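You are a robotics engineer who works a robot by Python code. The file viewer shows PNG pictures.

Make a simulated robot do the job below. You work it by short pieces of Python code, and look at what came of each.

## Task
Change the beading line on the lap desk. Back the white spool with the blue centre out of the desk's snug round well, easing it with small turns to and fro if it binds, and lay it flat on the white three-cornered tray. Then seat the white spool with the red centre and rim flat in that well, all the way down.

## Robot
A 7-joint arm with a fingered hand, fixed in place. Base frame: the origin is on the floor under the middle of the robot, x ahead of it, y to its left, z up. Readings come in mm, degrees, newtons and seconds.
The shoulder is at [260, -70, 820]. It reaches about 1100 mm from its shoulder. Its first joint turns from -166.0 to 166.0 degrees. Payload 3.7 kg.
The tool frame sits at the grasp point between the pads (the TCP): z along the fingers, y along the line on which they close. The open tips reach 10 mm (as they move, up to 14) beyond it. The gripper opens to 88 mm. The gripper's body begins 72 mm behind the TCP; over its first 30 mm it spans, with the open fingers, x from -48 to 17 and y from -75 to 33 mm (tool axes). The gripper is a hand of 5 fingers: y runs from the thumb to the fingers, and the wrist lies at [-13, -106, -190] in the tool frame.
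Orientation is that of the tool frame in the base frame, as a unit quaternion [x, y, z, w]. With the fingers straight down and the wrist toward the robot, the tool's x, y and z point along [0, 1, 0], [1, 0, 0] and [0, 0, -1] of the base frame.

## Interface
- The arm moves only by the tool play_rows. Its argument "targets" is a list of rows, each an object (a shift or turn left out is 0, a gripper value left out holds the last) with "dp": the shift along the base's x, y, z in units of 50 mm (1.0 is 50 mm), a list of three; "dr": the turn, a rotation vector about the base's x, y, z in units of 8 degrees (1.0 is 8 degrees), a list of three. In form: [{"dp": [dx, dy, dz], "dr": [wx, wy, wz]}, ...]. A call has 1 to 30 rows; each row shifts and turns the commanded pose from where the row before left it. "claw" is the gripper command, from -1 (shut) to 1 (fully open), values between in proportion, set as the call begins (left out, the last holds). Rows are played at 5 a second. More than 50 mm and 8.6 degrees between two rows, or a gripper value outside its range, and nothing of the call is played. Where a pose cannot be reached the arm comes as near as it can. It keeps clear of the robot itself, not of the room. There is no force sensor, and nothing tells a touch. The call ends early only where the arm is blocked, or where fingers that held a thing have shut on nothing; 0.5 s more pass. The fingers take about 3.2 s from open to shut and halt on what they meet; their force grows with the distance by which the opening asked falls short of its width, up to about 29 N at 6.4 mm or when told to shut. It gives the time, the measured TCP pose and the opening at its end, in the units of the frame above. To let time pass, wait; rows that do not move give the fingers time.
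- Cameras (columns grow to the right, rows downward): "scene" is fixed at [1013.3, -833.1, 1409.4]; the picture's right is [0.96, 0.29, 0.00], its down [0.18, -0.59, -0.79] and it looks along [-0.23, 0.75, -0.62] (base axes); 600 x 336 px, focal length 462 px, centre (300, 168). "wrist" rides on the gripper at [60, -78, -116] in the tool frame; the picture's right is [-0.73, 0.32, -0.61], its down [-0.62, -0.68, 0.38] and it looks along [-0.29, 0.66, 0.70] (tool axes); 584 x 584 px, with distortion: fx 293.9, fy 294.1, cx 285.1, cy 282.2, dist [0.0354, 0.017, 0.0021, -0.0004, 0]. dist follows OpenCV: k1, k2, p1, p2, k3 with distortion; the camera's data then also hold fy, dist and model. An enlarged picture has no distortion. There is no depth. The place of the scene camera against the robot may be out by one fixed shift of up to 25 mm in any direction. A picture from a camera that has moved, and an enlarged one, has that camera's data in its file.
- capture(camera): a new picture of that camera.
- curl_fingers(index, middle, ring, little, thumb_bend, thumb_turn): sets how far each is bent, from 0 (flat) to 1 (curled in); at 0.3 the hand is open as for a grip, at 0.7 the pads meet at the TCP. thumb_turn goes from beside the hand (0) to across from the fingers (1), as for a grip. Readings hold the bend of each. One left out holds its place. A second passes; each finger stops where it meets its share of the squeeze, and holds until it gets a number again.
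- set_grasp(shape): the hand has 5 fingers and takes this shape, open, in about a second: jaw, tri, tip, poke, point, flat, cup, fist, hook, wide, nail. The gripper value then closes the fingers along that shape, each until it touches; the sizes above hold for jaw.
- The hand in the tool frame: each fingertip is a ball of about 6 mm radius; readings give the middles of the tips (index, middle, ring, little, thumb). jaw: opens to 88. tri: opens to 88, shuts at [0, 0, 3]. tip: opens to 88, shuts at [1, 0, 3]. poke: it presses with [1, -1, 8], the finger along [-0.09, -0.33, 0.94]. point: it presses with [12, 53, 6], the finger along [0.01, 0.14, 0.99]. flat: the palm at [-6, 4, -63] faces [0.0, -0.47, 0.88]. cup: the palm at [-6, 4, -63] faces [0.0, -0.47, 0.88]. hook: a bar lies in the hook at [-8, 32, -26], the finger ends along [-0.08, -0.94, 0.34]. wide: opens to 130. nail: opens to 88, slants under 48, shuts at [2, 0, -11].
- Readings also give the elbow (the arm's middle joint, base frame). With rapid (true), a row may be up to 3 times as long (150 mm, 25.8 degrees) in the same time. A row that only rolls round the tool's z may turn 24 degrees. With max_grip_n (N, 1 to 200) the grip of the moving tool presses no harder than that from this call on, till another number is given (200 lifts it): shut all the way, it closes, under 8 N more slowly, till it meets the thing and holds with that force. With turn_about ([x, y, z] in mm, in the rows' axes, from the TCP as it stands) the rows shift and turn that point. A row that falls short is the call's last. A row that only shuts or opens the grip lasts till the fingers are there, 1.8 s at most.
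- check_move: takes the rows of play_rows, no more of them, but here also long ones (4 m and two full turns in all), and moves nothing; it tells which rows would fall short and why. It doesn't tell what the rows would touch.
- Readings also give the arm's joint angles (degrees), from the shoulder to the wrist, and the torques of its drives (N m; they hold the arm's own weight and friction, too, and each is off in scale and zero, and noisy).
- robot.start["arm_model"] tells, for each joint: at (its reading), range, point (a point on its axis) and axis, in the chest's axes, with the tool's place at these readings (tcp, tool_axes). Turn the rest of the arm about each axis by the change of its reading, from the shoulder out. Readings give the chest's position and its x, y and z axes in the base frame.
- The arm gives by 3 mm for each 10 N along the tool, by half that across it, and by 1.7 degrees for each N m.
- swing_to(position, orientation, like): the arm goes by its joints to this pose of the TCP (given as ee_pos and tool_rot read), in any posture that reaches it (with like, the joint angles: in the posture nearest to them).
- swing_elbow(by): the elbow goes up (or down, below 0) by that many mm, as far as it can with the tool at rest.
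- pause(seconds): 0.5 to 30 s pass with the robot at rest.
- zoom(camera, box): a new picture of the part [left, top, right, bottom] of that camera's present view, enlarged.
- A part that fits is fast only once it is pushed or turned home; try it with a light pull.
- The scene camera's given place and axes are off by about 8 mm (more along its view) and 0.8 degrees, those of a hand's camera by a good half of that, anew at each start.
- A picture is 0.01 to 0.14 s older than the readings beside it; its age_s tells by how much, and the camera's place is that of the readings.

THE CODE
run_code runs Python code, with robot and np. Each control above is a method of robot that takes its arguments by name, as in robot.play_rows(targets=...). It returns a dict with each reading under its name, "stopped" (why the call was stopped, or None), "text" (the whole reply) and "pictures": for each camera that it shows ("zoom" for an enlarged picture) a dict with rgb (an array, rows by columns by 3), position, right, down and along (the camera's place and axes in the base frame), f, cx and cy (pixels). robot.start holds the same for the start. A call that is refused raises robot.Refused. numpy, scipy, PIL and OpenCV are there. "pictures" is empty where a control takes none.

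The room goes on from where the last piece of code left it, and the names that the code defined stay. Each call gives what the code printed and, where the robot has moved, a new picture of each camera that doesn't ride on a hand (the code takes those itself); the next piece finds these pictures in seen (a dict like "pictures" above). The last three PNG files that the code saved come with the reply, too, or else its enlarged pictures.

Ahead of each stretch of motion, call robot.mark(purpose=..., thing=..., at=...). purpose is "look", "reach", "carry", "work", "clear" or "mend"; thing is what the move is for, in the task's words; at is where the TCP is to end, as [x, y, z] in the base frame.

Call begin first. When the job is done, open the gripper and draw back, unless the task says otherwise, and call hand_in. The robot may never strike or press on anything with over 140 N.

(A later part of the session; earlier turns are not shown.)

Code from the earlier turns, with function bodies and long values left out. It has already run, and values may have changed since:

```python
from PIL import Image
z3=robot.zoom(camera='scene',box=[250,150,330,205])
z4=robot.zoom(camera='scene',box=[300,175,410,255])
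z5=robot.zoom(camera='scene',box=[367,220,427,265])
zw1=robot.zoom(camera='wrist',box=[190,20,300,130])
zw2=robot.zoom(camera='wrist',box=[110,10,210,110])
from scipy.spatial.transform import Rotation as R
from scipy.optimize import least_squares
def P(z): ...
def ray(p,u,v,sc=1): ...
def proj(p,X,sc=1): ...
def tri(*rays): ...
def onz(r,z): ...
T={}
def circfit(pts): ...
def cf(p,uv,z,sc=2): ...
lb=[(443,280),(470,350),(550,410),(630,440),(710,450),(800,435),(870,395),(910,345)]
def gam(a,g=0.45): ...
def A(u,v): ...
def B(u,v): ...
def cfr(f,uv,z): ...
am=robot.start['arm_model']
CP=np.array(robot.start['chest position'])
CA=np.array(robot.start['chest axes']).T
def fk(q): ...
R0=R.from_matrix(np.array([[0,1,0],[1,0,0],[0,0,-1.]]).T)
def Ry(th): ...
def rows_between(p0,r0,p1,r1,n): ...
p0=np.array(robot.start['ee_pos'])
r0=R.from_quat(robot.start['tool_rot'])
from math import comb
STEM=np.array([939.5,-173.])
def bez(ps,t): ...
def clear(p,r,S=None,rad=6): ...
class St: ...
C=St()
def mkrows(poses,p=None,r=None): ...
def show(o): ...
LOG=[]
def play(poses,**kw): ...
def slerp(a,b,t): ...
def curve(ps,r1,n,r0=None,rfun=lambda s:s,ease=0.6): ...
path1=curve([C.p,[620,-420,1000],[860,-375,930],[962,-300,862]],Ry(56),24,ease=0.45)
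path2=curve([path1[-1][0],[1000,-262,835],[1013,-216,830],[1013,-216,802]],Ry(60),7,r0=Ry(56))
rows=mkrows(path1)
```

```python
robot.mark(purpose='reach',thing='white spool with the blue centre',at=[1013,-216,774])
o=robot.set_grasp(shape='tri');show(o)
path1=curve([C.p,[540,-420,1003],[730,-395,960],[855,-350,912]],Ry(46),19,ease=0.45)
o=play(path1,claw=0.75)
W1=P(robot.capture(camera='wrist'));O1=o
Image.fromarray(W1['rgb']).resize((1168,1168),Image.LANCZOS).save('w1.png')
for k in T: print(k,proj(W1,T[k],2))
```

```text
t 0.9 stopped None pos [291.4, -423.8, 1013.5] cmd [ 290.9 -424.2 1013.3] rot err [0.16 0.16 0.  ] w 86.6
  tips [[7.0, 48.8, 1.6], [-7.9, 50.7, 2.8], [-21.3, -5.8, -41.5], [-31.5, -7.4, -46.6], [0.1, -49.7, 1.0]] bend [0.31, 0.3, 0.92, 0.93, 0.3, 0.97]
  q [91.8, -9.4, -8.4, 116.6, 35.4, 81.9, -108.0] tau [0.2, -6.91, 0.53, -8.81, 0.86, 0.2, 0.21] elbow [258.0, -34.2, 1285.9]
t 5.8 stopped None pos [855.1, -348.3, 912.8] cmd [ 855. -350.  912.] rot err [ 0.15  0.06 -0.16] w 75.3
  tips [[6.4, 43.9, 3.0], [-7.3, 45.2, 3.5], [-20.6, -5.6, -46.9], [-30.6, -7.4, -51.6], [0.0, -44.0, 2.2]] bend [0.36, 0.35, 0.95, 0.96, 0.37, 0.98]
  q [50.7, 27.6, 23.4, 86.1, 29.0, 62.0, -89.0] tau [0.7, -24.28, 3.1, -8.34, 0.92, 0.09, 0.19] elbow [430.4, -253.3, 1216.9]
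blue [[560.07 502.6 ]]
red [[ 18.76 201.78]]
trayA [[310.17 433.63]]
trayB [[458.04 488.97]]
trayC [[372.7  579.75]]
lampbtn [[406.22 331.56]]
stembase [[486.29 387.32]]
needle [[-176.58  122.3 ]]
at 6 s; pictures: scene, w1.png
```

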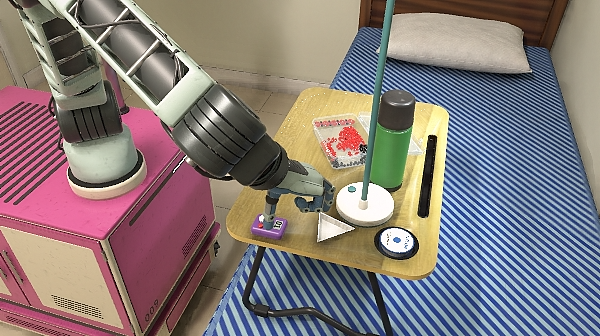

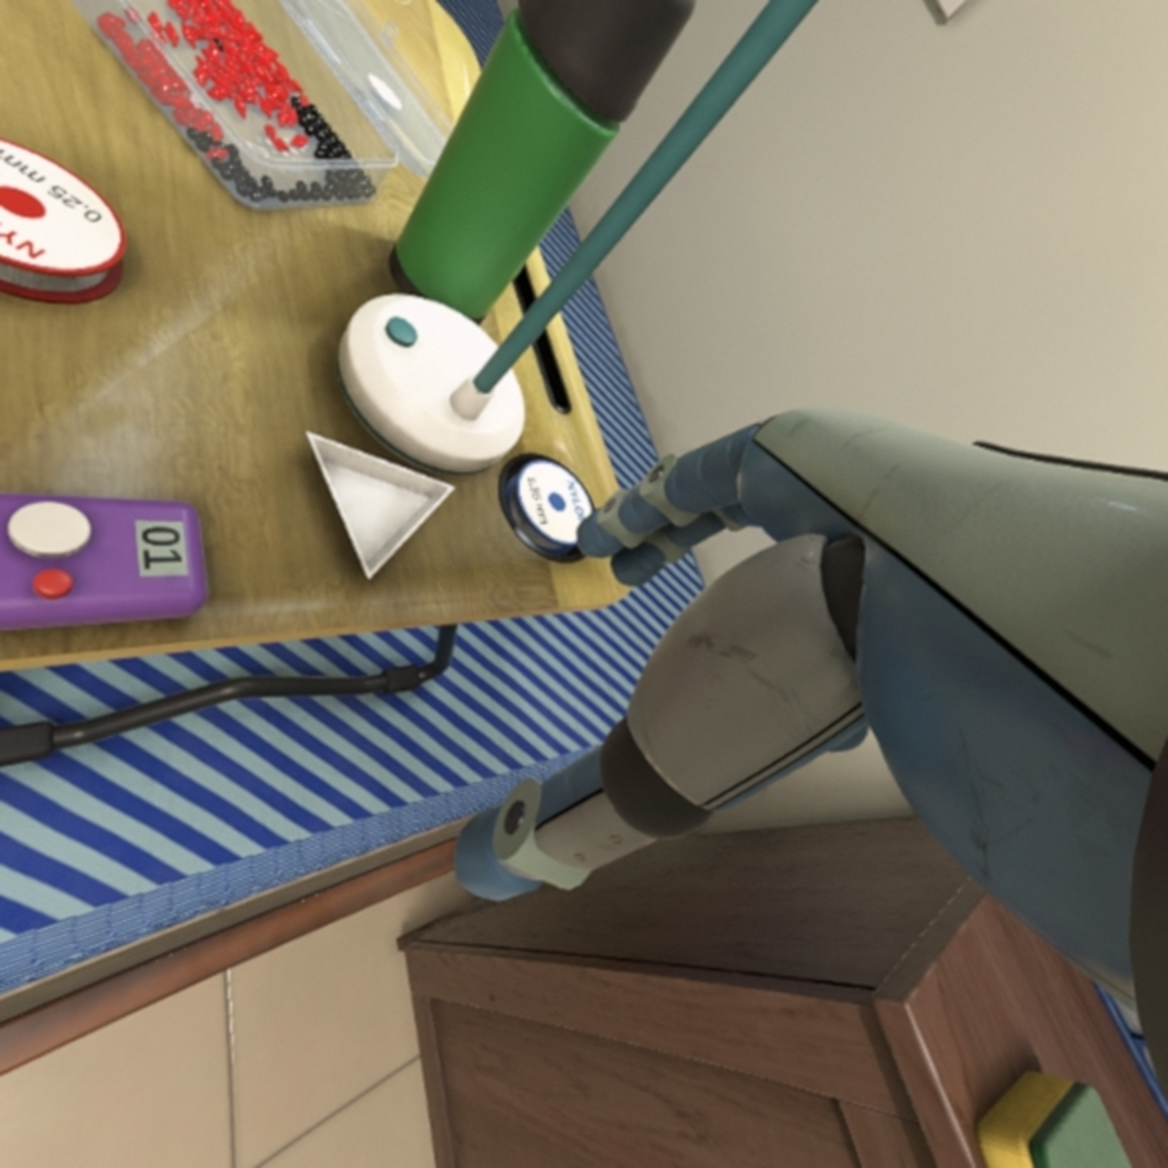

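```python
def Z(cam,box,name=None,sc=2,g=None):
    p=P(robot.zoom(camera=cam,box=box))
    if name:
        a=p['rgb'] if g is None else gam(p['rgb'],g)
        Image.fromarray(a).resize((a.shape[1]*sc,a.shape[0]*sc),Image.LANCZOS).save(name)
    return p
Z1a=Z('wrist',[140,135,310,305],'a.png')
Z1b=Z('wrist',[0,60,100,160],'b.png')
Z1s=Z('scene',[245,150,365,240])
from PIL import ImageDraw
def tipsw(o): return np.array(o['ee_pos'])+R.from_quat(o['tool_rot']).apply(np.array(o['fingertips']))
im=Image.fromarray(Z1s['rgb']).resize((1800,1008),Image.LANCZOS);d=ImageDraw.Draw(im)
for t in tipsw(O1):
    u,v=proj(Z1s,t,3)[0];rr=6*Z1s['f']*3/((t-Z1s['position'])@Z1s['along']);d.ellipse([u-rr,v-rr,u+rr,v+rr],outline='red');print(u,v,rr, proj(W1,t,2))
im.save('c.png')
print({k:v for k,v in W1.items() if k!='rgb'})
```

```text
1016.986033257471 632.1813128358926 42.45004823400553 [[593.34 552.22]]
1074.7269948717058 690.5377004207933 42.955028115919625 [[624.78 577.69]]
799.1485496020457 601.6341902065095 46.8276153553378 [[772.91 701.78]]
824.3908280617145 626.1445187189072 47.578849565848046 [[824.3  732.79]]
475.68888716861653 874.5546512607191 44.79945103554494 [[491.34 855.17]]
{'position': array([ 756.6, -362.5, 1028.6]), 'right': array([ 0.75, -0.28,  0.61]), 'down': array([-0.03, -0.92, -0.39]), 'along': array([ 0.67,  0.27, -0.69]), 'f': 293.9, 'cx': 285.1, 'cy': 282.2, 'fy': 294.1, 'dist': array([ 0.04,  0.02,  0.  , -0.  ,  0.  ]), 'model': 'radial', 'age_s': 0.052}
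at 6 s; pictures: a.png, b.png, c.png
```

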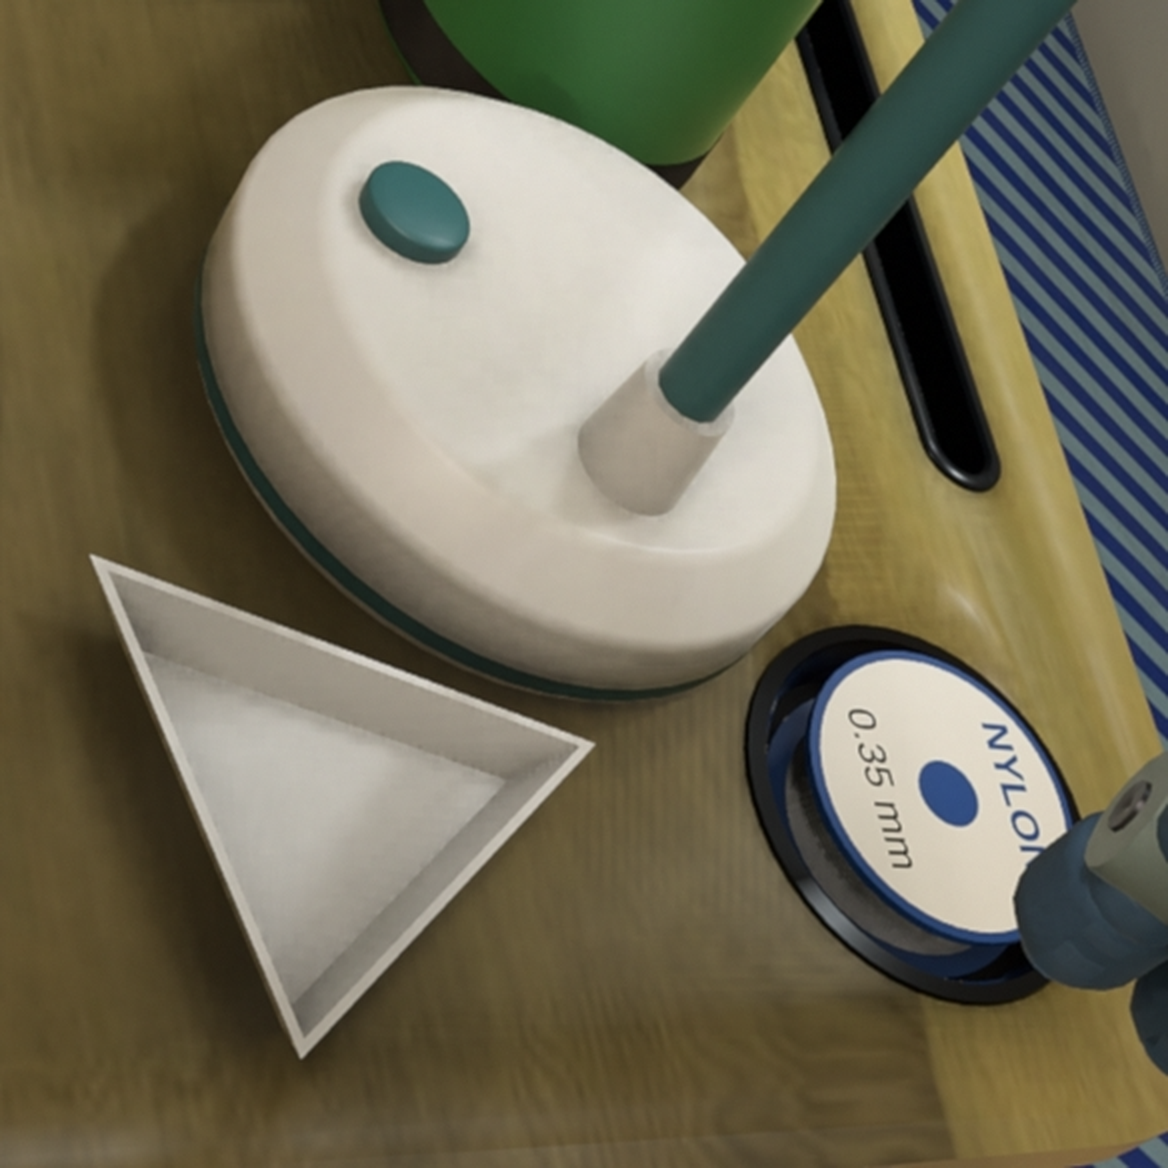

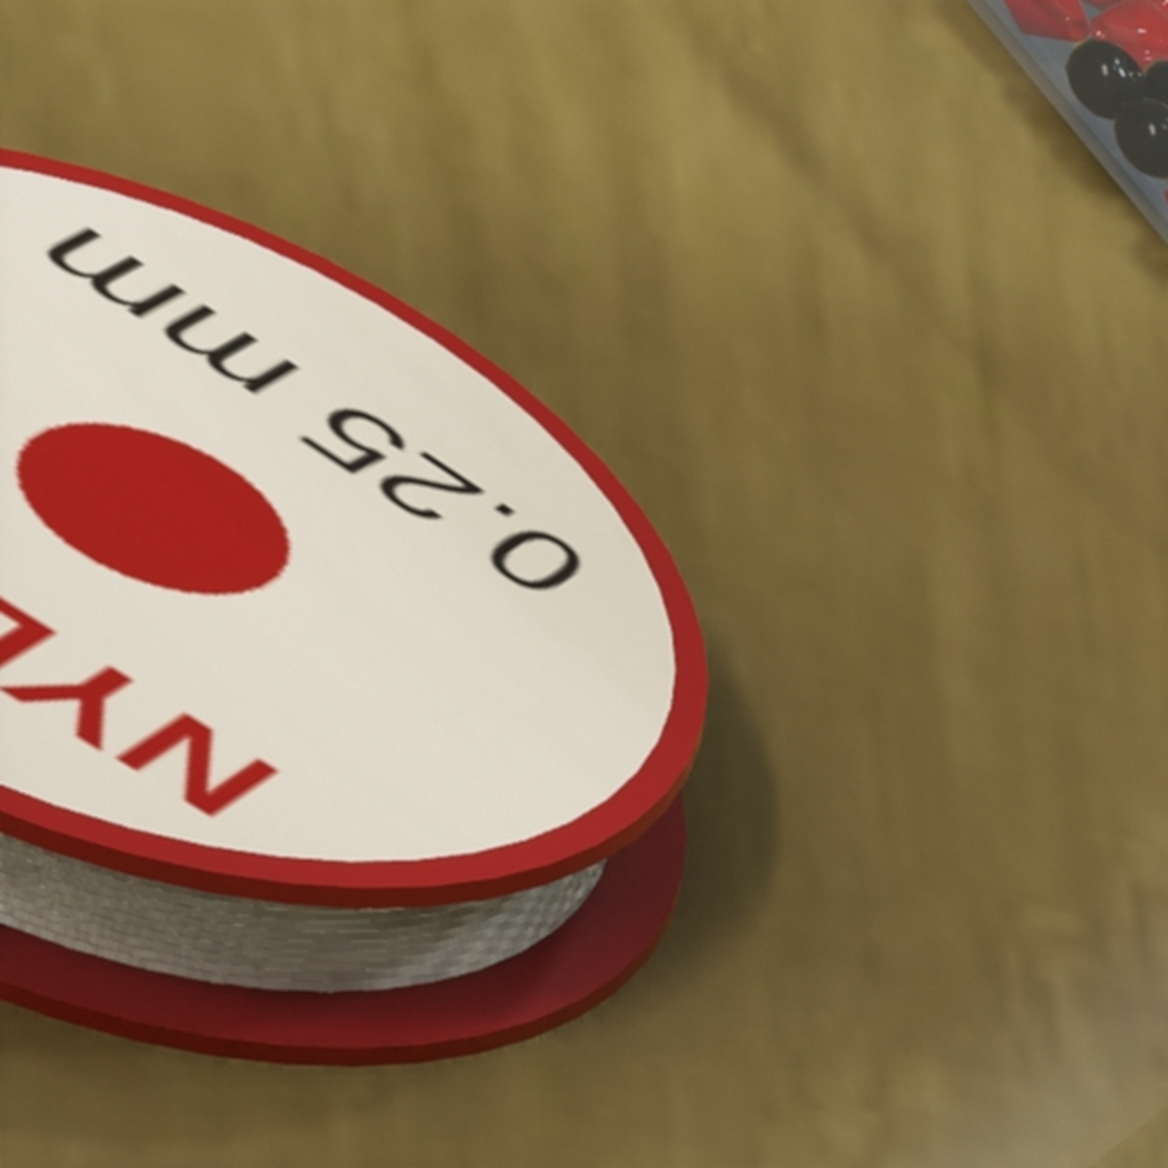

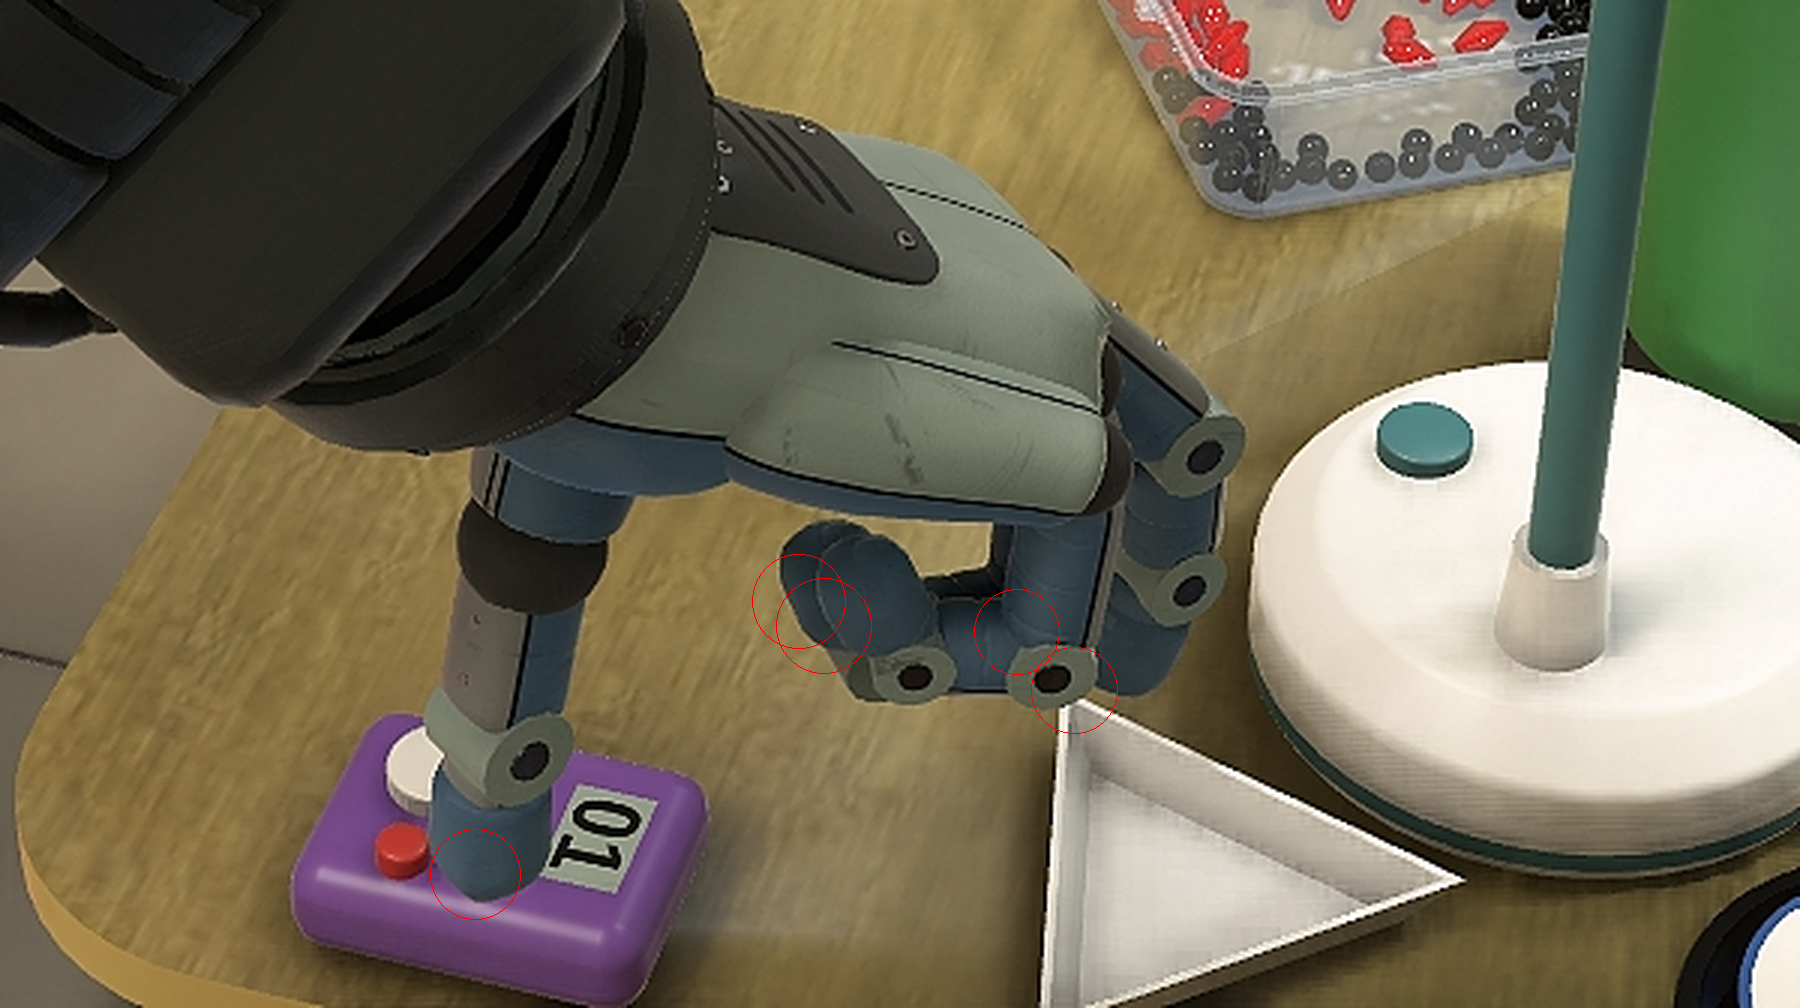

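```python
OBS=[] # (view, name, pic, u, v, sc)
def add(view,pic,sc,**kw):
    for k,(u,v) in kw.items(): OBS.append((view,k,pic,u,v,sc))
add('s',P(z5),2,blue=(600,299));add('s',P(z3),1,red=(281,145),needle=(189,117))
add('s',P(z4),2,trayA=(302,308),trayB=(603,451),trayC=(285,564),lampbtn=(574,115),stembase=(676,203))
add('w0',P(zw1),2,blue=(722,641),trayA=(331,692),trayB=(584,701),trayC=(661,976),lampbtn=(284,295),stembase=(546,362))
add('w0',P(zw2),2,red=(574,515),needle=(206,532))
add('w1',Z1a,2,blue=(948.5,793),trayA=(90,554),trayB=(596,744),trayC=(302,1059),lampbtn=(419,208),stembase=(690,391))
add('w1',Z1b,2,red=(154,508))
def camM(p): return np.stack([p['right'],p['down'],p['along']],1)
def corr(p,x,x2=None):
    q=dict(p);M=camM(p);q['position']=np.array(p['position'])+M@x[:3];M=M@R.from_rotvec(np.radians(x[3:6])).as_matrix()
    if x2 is not None:
        q['position']=q['position']+x2[:3];M=R.from_rotvec(np.radians(x2[3:6])).as_matrix()@M
    q['right'],q['down'],q['along']=M.T;return q
EXTRA=[]
def BA():
    global XS,XW,XV,PT
    names=sorted({o[1] for o in OBS});views=sorted({o[0] for o in OBS if o[0]!='s'})
    def un(x):
        xv={v:x[12+6*i:18+6*i] for i,v in enumerate(views)};k=12+6*len(views)
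        return x[:6],x[6:12],xv,{n:x[k+3*i:k+3*i+3] for i,n in enumerate(names)}
    def res(x):
        xs,xw,xv,pt=un(x);r=[]
        for v,n,p,u,w,sc in OBS:
            q=corr(p,xs) if v=='s' else corr(p,xw,xv[v])
            sig=0.0007*(3 if n in('lampbtn','stembase','needle') else 1)
            r+=list((proj(q,pt[n],sc)[0]-[u,w])/sc/p['f']/sig)
        r+=list(xs/[12,12,15,.6,.6,.6])+list(xw/[3,3,4,.35,.35,.35])
        for v in views: r+=list(xv[v]/[.4,.4,.4,.08,.08,.08])
        r+=[(pt['trayA'][2]-pt['trayB'][2])/.2,(pt['trayA'][2]-pt['trayC'][2])/.2,(pt['red'][2]-pt['blue'][2]-11)/.7]
        for f in EXTRA: r+=list(f(xs,xw,xv,pt))
        return np.array(r)
    x0=np.r_[np.zeros(12+6*len(views)),np.concatenate([T[n] for n in names])]
    s=least_squares(res,x0);cov=np.linalg.inv(s.jac.T@s.jac);sd=un(np.sqrt(np.diag(cov)))
    XS,XW,XV,PT=un(s.x);print('cost',2*s.cost,'n',len(s.fun)-len(x0));print('xs',XS,sd[0]);print('xw',XW,sd[1]);print(XV)
    for n in names: print(n,PT[n],sd[3][n])
BA()
for t in tipsw(O1): print(proj(corr(Z1s,XS),t,3),proj(corr(W1,XW),t,2))
```

```text
cost 7.634557354729298 n 25
xs [-7.15 -1.34 19.42 -0.24  0.22  0.04] [6.32 6.58 7.07 0.38 0.36 0.3 ]
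xw [ 0.32  0.66 -1.21  0.45  0.01  0.01] [2.72 2.78 3.31 0.18 0.17 0.22]
{'w0': array([-0.  ,  0.02,  0.09,  0.02, -0.04,  0.01]), 'w1': array([ 0.01, -0.03, -0.09, -0.03,  0.  ,  0.01])}
blue [1006.76 -216.29  773.79] [3.28 2.83 3.9 ]
lampbtn [ 904.17 -133.68  802.41] [2.76 2.69 4.02]
needle [717.18 -79.92 767.32] [2.82 2.3  4.18]
red [ 760.84 -105.29  784.79] [2.16 2.01 3.81]
stembase [ 934.11 -173.31  818.54] [2.98 2.79 3.99]
trayA [ 853.61 -189.03  777.74] [2.51 2.4  3.84]
trayB [ 929.04 -213.79  777.73] [2.84 2.61 3.84]
trayC [ 870.08 -266.58  777.71] [2.72 2.62 3.83]
[[1054.32  631.58]] [[592.06 554.71]]
[[1114.33  691.69]] [[623.34 580.07]]
[[836.01 602.64]] [[769.58 701.92]]
[[862.97 628.24]] [[820.56 732.65]]
[[501.03 882.58]] [[490.27 854.88]]
at 6 s; pictures: none, as the robot has not moved
```

```python
STEM=PT['stembase'][:2].copy()
path2=curve([C.p,[940,-315,875],[1007,-235,855],[1007,-216,810]],Ry(60),10)
print(np.min([clear(p,r) for p,r in path2],0))
robot.mark(purpose='reach',thing='white spool with the blue centre',at=[1007,-216,778])
o=play(path2);O2=o
W2=P(robot.capture(camera='wrist'))
Image.fromarray(W2['rgb']).resize((1168,1168),Image.LANCZOS).save('w1.png')
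for k in T: print(k,proj(corr(W2,XW),PT[k],2))
```

```text
[58.47 46.25 78.39]
t 8.2 stopped None pos [1006.5, -215.4, 810.4] cmd [1007. -216.  810.] rot err [-0.08  0.14  0.09] w 75.3
  tips [[6.4, 43.9, 3.0], [-7.3, 45.2, 3.5], [-20.6, -5.6, -46.9], [-30.6, -7.4, -51.6], [0.0, -44.0, 2.2]] bend [0.36, 0.35, 0.95, 0.96, 0.37, 0.98]
  q [32.8, 45.3, 25.1, 70.8, 21.4, 58.9, -86.1] tau [0.45, -31.25, 4.54, -7.96, 0.94, 0.0, 0.14] elbow [571.3, -248.5, 1121.0]
blue [[489.18 715.09]]
red [[-5901.73 -2635.71]]
trayA [[-485.05  473.38]]
trayB [[179.34 681.25]]
trayC [[-873.33 1259.44]]
lampbtn [[131.04 278.27]]
stembase [[283.56 433.69]]
needle [[-15266.42  -7363.53]]
at 8 s; pictures: scene, w1.png
```

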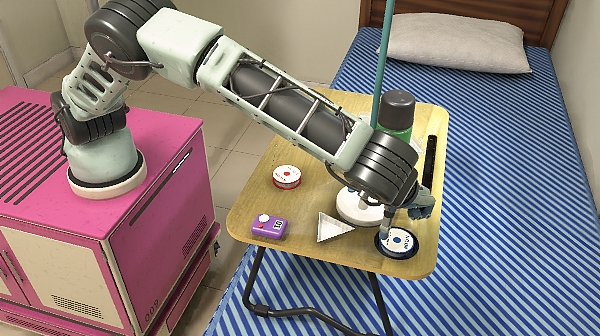

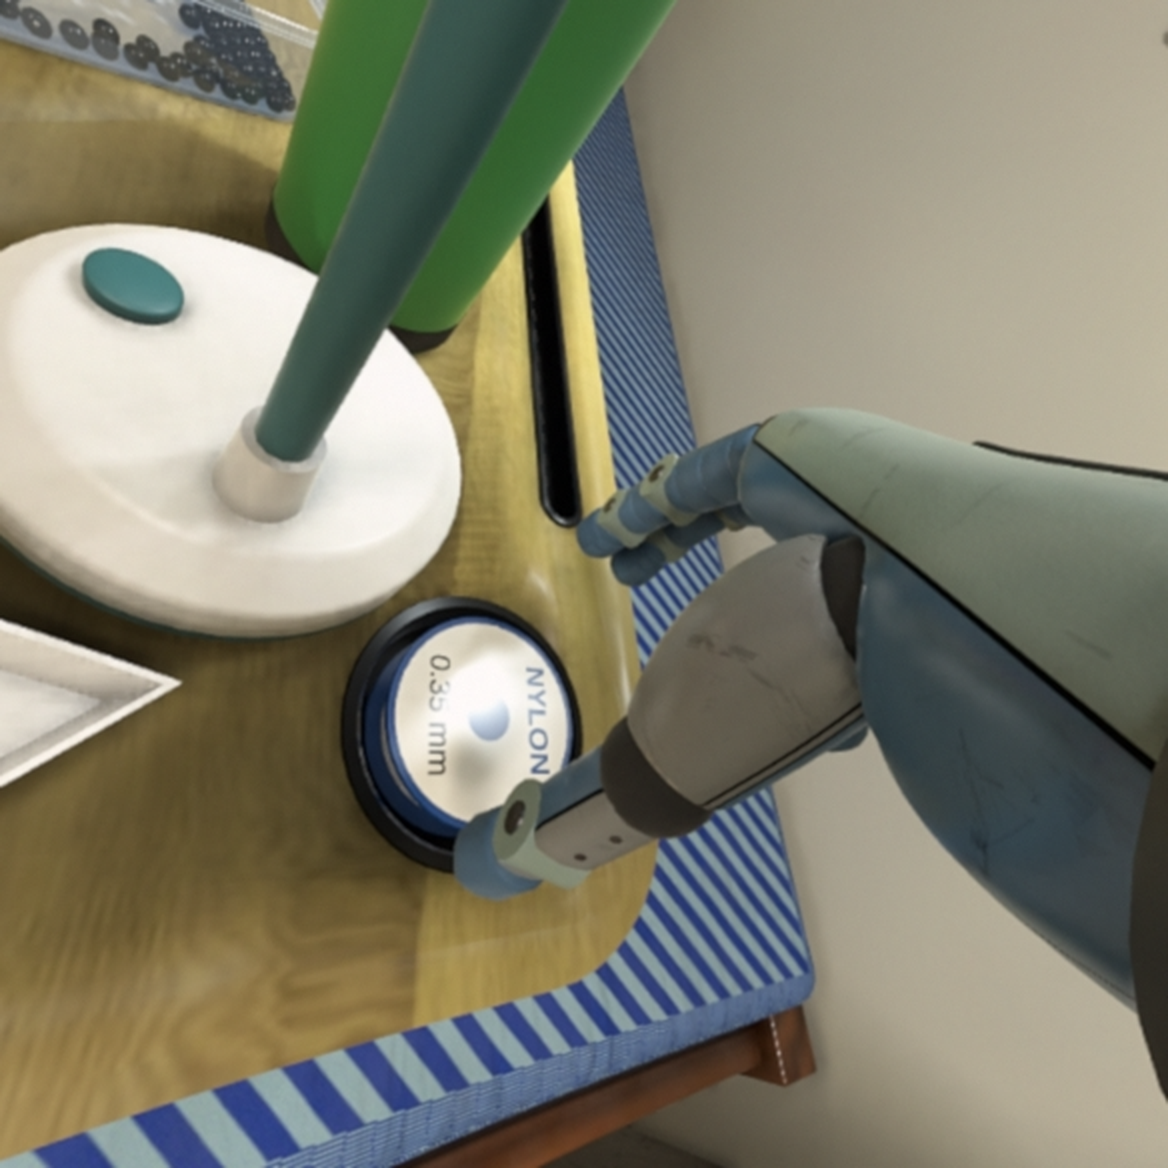

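```python
def overlay(p,q,o,name,sc=2,g=0.7,circles=()):
    a=gam(p['rgb'],g);im=Image.fromarray(a).resize((a.shape[1]*sc,a.shape[0]*sc),Image.LANCZOS);d=ImageDraw.Draw(im)
    if o is not None:
      for t in tipsw(o):
        u,v=proj(q,t,sc)[0];rr=6*q['f']*sc/((t-q['position'])@q['along']);d.ellipse([u-rr,v-rr,u+rr,v+rr],outline='red');print(round(u),round(v),round(rr))
    for c,r in circles:
        an=np.linspace(0,2*np.pi,90);uv=proj(q,np.array(c)+r*np.c_[np.cos(an),np.sin(an),0*an],sc)
        for u,v in uv: d.ellipse([u-1,v-1,u+1,v+1],fill='lime')
    im.save(name)
Z2a=Z('wrist',[160,250,360,450]);overlay(Z2a,corr(Z2a,XW),O2,'a.png',circles=[(PT['blue'],31)])
Z2b=Z('wrist',[20,290,120,390],'b.png')
Z2s=Z('scene',[355,185,455,265]);overlay(Z2s,corr(Z2s,XS),O2,'c.png',sc=3,circles=[(PT['blue'],31)])
```

```text
782 163 58
875 237 56
1302 593 87
1450 681 88
479 1043 85
978 353 41
1061 400 42
982 363 45
1042 382 46
635 680 44
at 8 s; pictures: a.png, b.png, c.png
```

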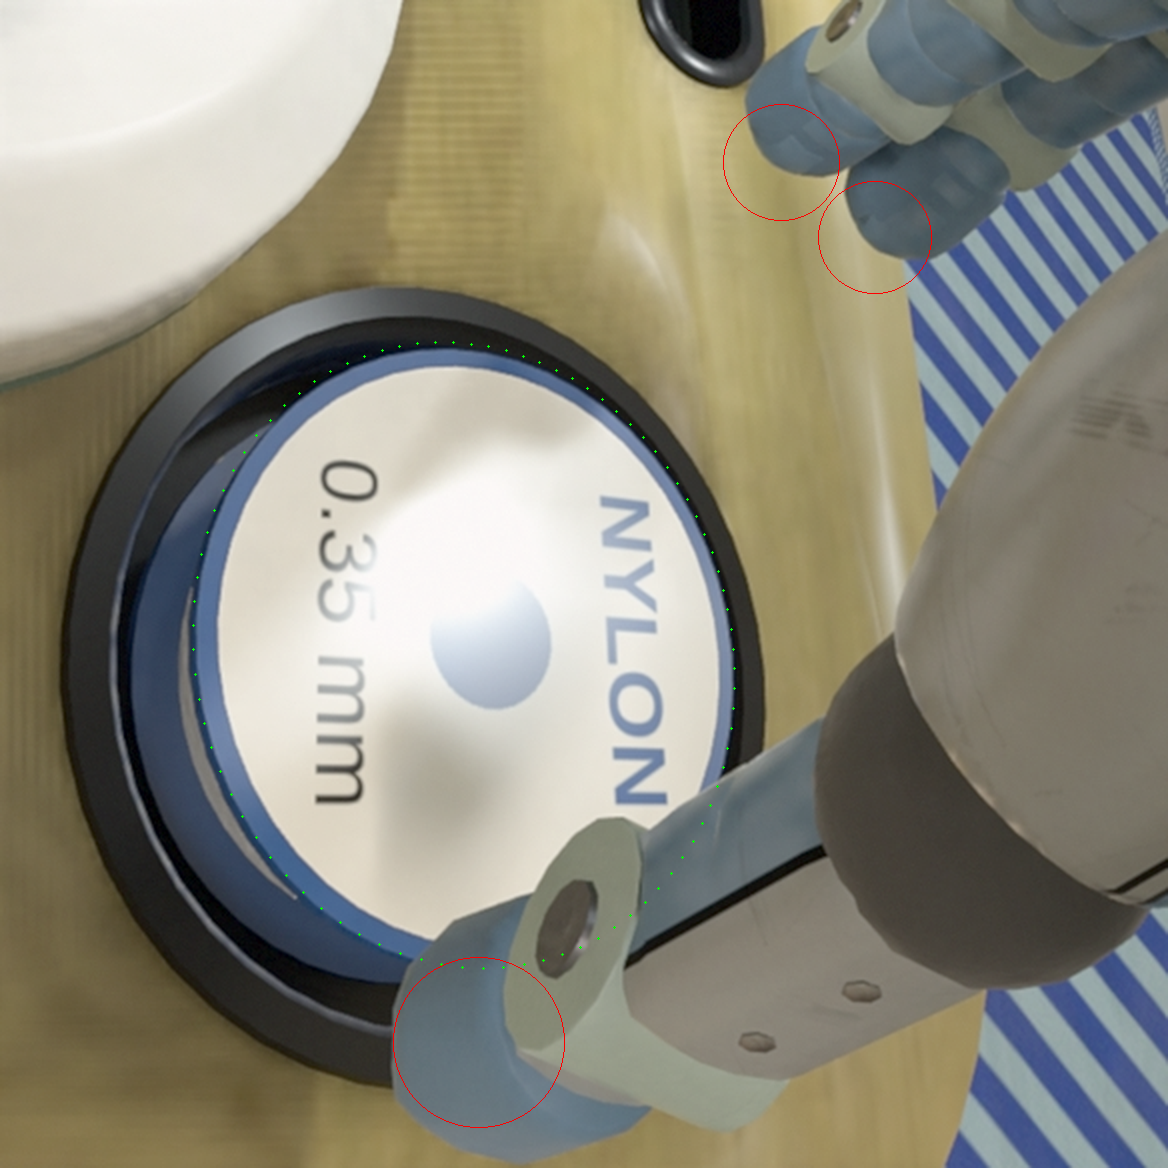

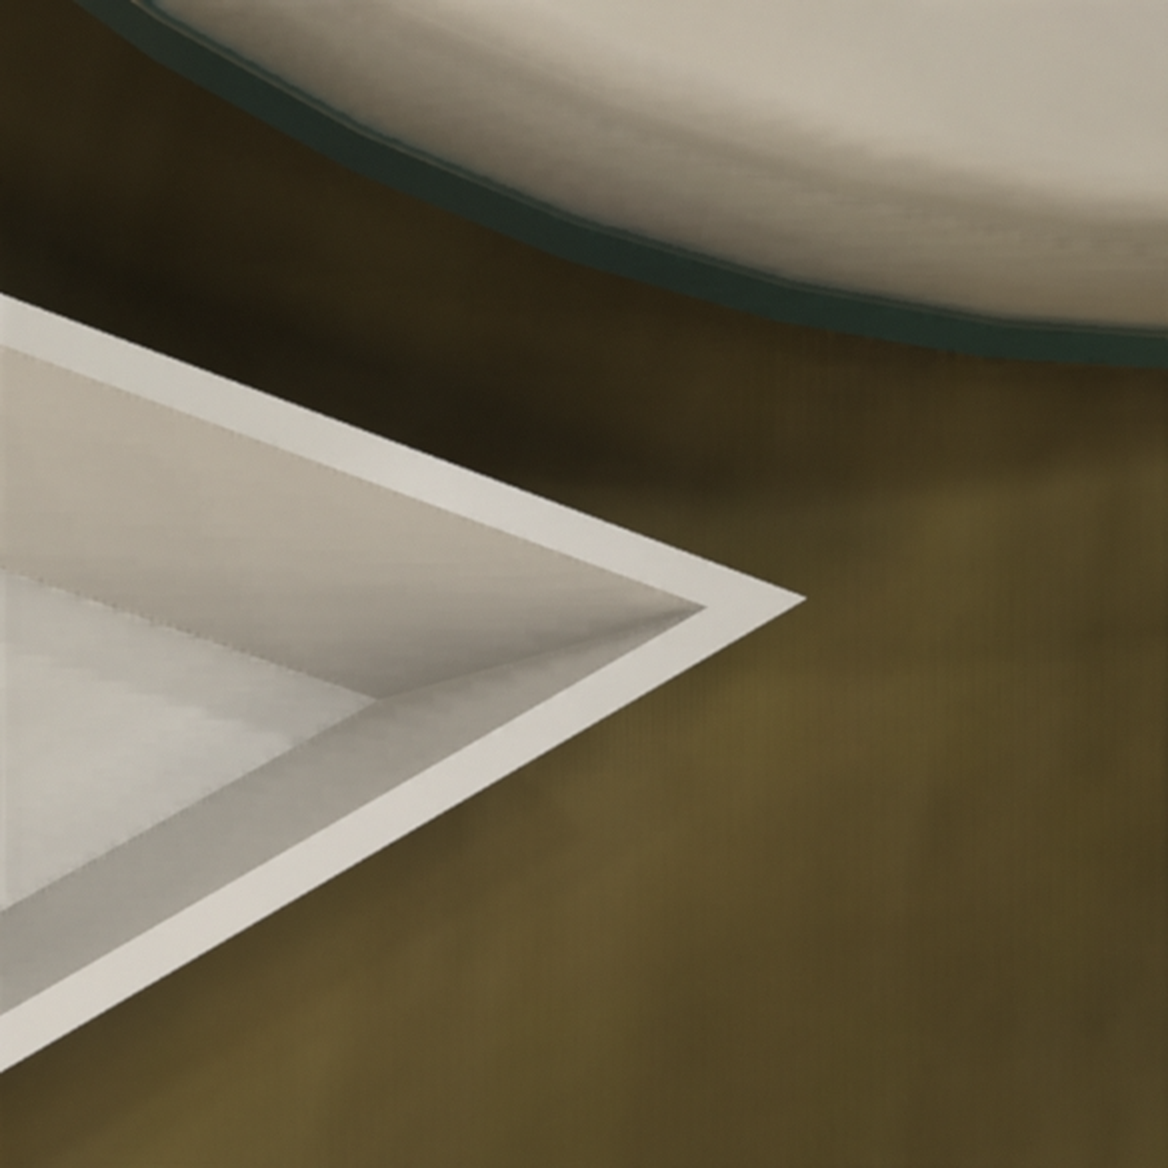

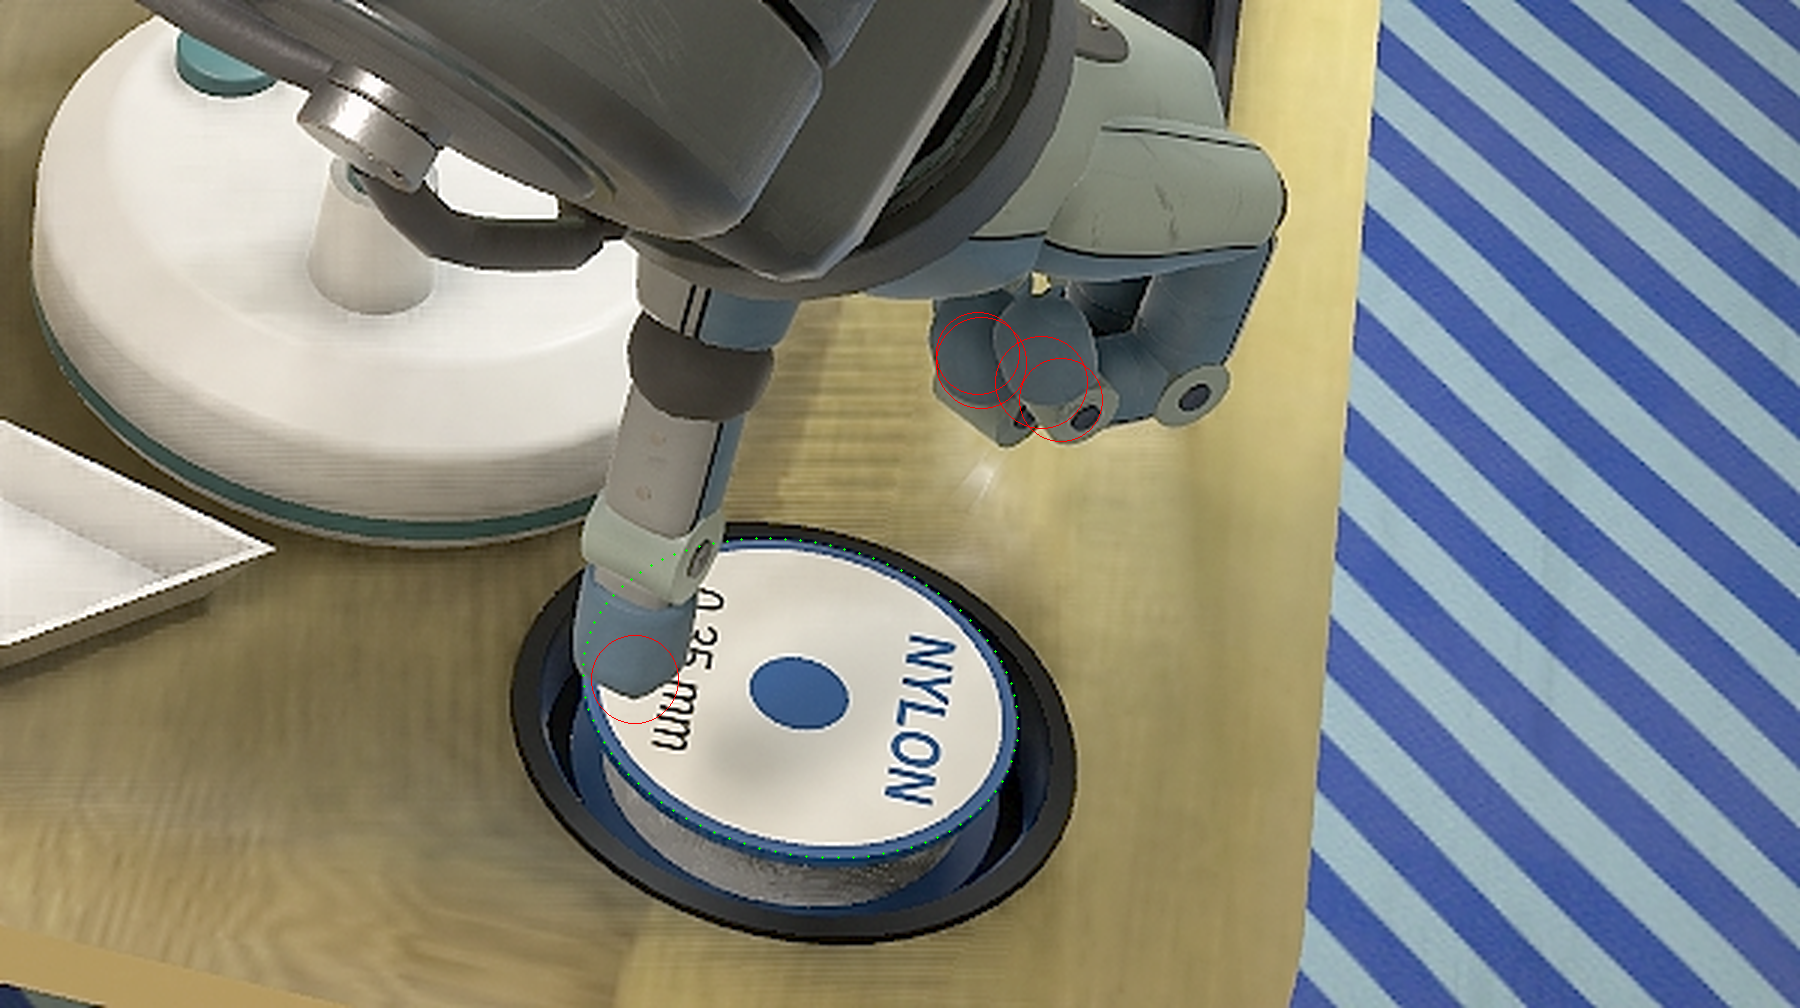

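```python
add('w2',Z2a,2,blue=(491.5,641));add('w2',Z2b,2,trayB=(807,598));add('w2',W2,2,lampbtn=(135,282))
BA()
HO=[('s',Z1s,3,O1,4,(488,854)),('s',Z1s,3,O1,2,(828,568)),('s',Z1s,3,O1,3,(862,582)),('s',Z1s,3,O1,1,(1135,652)),
    ('s',Z2s,3,O2,4,(635,653)),('s',Z2s,3,O2,2,(975,335)),('s',Z2s,3,O2,3,(1042,338)),
    ('w',Z2a,2,O2,0,(806,116)),('w',Z2a,2,O2,1,(904,200)),('w',Z2a,2,O2,4,(480,1055))]
def hand_res(xs,xw,xv,pt):
    r=[]
    for v,p,sc,o,i,uv in HO:
        q=corr(p,xs if v=='s' else xw);t=tipsw(o)[i]
        r+=list((proj(q,t,sc)[0]-uv)/sc/p['f']*((t-q['position'])@q['along'])/1.8)
    return r
EXTRA[:]=[hand_res];BA();print(np.array(hand_res(XS,XW,XV,PT)).reshape(-1,2)*1.8)
q=corr(Z2a,XW,XV['w2']);zb=PT['blue'][2]
print('flange',cf(q,[(202,640),(450,348),(733,680),(420,955),(262,450),(640,442)],zb))
print('label',cf(q,[(218,640),(450,366),(720,680),(425,937)],zb))
for dz in (5,6,7):print('ring',dz,cf(q,[(66,670),(400,287),(765,700),(385,1084)],zb-dz),cf(q,[(111,670),(405,316),(385,1033)],zb-dz))
q=corr(Z1a,XW,XV['w1'])
for dz in (3,4,5):print('lampbase',cf(q,[(195,320),(215,420),(280,530),(370,615),(480,675),(600,699),(700,683)],zb-dz))
q=corr(P(z4),XS)
print(cf(q,lb,zb-7))
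```

```text
cost 10.127519767412537 n 31
xs [-6.24  0.03 19.21 -0.2   0.18  0.09] [6.23 6.3  6.03 0.37 0.35 0.29]
xw [ 0.34  0.71 -1.38  0.39  0.02  0.01] [2.69 2.7  3.27 0.16 0.15 0.21]
{'w0': array([-0.02,  0.05,  0.11,  0.03, -0.05,  0.01]), 'w1': array([ 0.1 , -0.12, -0.13, -0.05,  0.01, -0.03]), 'w2': array([-0.08,  0.06,  0.03,  0.01, -0.  ,  0.03])}
blue [1007.   -217.09  773.4 ] [2.9  2.67 3.62]
lampbtn [ 904.74 -133.79  801.81] [2.36 2.37 3.57]
needle [717.46 -80.08 766.78] [2.73 2.23 3.97]
red [ 761.11 -105.51  784.31] [2.04 1.91 3.58]
stembase [ 934.59 -173.63  817.99] [2.78 2.67 3.77]
trayA [ 853.99 -189.27  777.07] [2.38 2.3  3.56]
trayB [ 929.66 -214.    777.03] [2.6  2.48 3.56]
trayC [ 870.45 -266.94  777.05] [2.59 2.5  3.56]
cost 21.63752217070043 n 51
xs [-7.58  4.33 21.07 -0.17  0.29  0.06] [3.34 3.59 3.33 0.27 0.24 0.21]
xw [-1.61  3.16  1.78  0.4  -0.01  0.04] [0.95 0.83 1.52 0.11 0.14 0.16]
{'w0': array([-0.01,  0.06,  0.12,  0.04, -0.05,  0.01]), 'w1': array([ 0.11, -0.11, -0.12, -0.04, -0.  , -0.02]), 'w2': array([-0.14,  0.04,  0.01,  0.  ,  0.  ,  0.03])}
blue [1007.59 -217.76  769.02] [0.98 1.06 1.46]
lampbtn [ 905.36 -134.37  797.44] [0.86 1.18 1.55]
needle [718.1  -80.42 762.27] [2.14 1.59 2.25]
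red [ 761.65 -105.97  779.91] [0.89 0.89 1.45]
stembase [ 935.18 -174.3   813.66] [1.42 1.5  1.87]
trayA [ 854.57 -189.86  772.65] [0.85 0.94 1.35]
trayB [ 930.27 -214.63  772.6 ] [0.86 0.96 1.36]
trayC [ 870.99 -267.62  772.63] [0.87 0.94 1.35]
[[ 1.22 -0.88]
 [ 0.67 -0.45]
 [-0.18  0.89]
 [-3.1   0.73]
 [-0.2  -0.85]
 [ 0.77 -0.91]
 [-0.12  1.2 ]
 [-0.41  2.03]
 [-0.83  1.33]
 [ 1.51 -2.01]]
flange (array([1007.87, -217.3 ]), np.float64(30.514863978679482), np.float64(0.16919710955545755))
label (array([1007.71, -217.39]), np.float64(28.86341675931228), np.float64(0.023809732047932262))
ring 5 (array([1006.84, -217.81]), np.float64(39.98337542353422), np.float64(0.008866607983658917)) (array([1007.15, -217.49]), np.float64(36.327863555653586), np.float64(5.274972582157984e-12))
ring 6 (array([1007.41, -217.58]), np.float64(40.23585204816092), np.float64(0.008922596534664328)) (array([1007.73, -217.26]), np.float64(36.5572573042697), np.float64(5.089206921695414e-12))
ring 7 (array([1007.98, -217.35]), np.float64(40.48832867278879), np.float64(0.008978585085715328)) (array([1008.3 , -217.02]), np.float64(36.78665105286663), np.float64(5.430483717549888e-12))
lampbase (array([ 934.01, -147.73]), np.float64(54.88187298439457), np.float64(0.2684979132845213))
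lampbase (array([ 934.69, -146.89]), np.float64(55.09375290036333), np.float64(0.26953449079552916))
lampbase (array([ 935.38, -146.05]), np.float64(55.30563281629937), np.float64(0.2705710683065804))
(array([ 934.64, -143.65]), np.float64(55.835390264136684), np.float64(0.3445187101228254))
at 8 s; pictures: none, as the robot has not moved
```

```python
def jac(q):
    pts=[np.array(p,float) for p in am['point']];ax=[np.array(a,float) for a in am['axis']];tcp=np.array(am['tcp'],float)
    for i in range(7):
        r=R.from_rotvec(ax[i]/np.linalg.norm(ax[i])*np.radians(q[i]-am['at'][i])).as_matrix();o=pts[i]
        for j in range(i+1,7): pts[j]=o+r@(pts[j]-o);ax[j]=r@ax[j]
        tcp=o+r@(tcp-o)
    return np.array([np.cross(ax[i],(tcp-pts[i])/1000) for i in range(7)])
def force(o,ref):
    J=jac(o['joint angles']);dt=np.array(o['joint torques'])-np.array(ref['joint torques'])
    w=np.array([1,1,1.5,2,4,4,4.])
    return -np.linalg.lstsq(J*w[:,None],dt*w,rcond=None)[0]
robot.mark(purpose='reach',thing='white spool with the blue centre',at=[1007.5,-218,773])
o=play([([1007.3,-217.3,805],Ry(60)),([1007.6,-218.2,797],Ry(60))]+[([1007.6,-218.2,z],Ry(60)) for z in (789,782.5,778,775.5,774)],claw=0.62);O3=o
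print(force(o,O2))
Z3a=Z('wrist',[185,235,385,435]);overlay(Z3a,corr(Z3a,XW),O3,'a.png',circles=[(PT['blue'],30.4)])
Z3s=Z('scene',[350,205,450,265]);overlay(Z3s,corr(Z3s,XS),O3,'c.png',sc=3,circles=[(PT['blue'],30.4)])
```

```text
t 9.8 stopped None pos [1005.9, -217.8, 775.4] cmd [1007.6 -218.2  774. ] rot err [-0.08  0.14  0.09] w 69.7
  tips [[7.2, 41.5, 3.0], [-7.9, 41.9, 3.1], [-20.5, -5.6, -47.5], [-30.6, -7.4, -51.6], [-0.5, -42.3, 2.2]] bend [0.38, 0.37, 0.95, 0.96, 0.39, 0.98]
  q [33.2, 47.3, 25.3, 72.5, 21.4, 56.0, -88.1] tau [0.51, -31.72, 4.82, -7.86, 0.85, 0.02, 0.19] elbow [576.5, -257.0, 1108.0]
[ 0.35 -0.05 -0.31]
641 239 59
746 329 58
1200 657 89
1345 750 90
367 1098 86
1012 341 54
1126 411 54
1031 360 59
1109 392 59
595 766 57
at 10 s; pictures: scene, a.png, c.png
```

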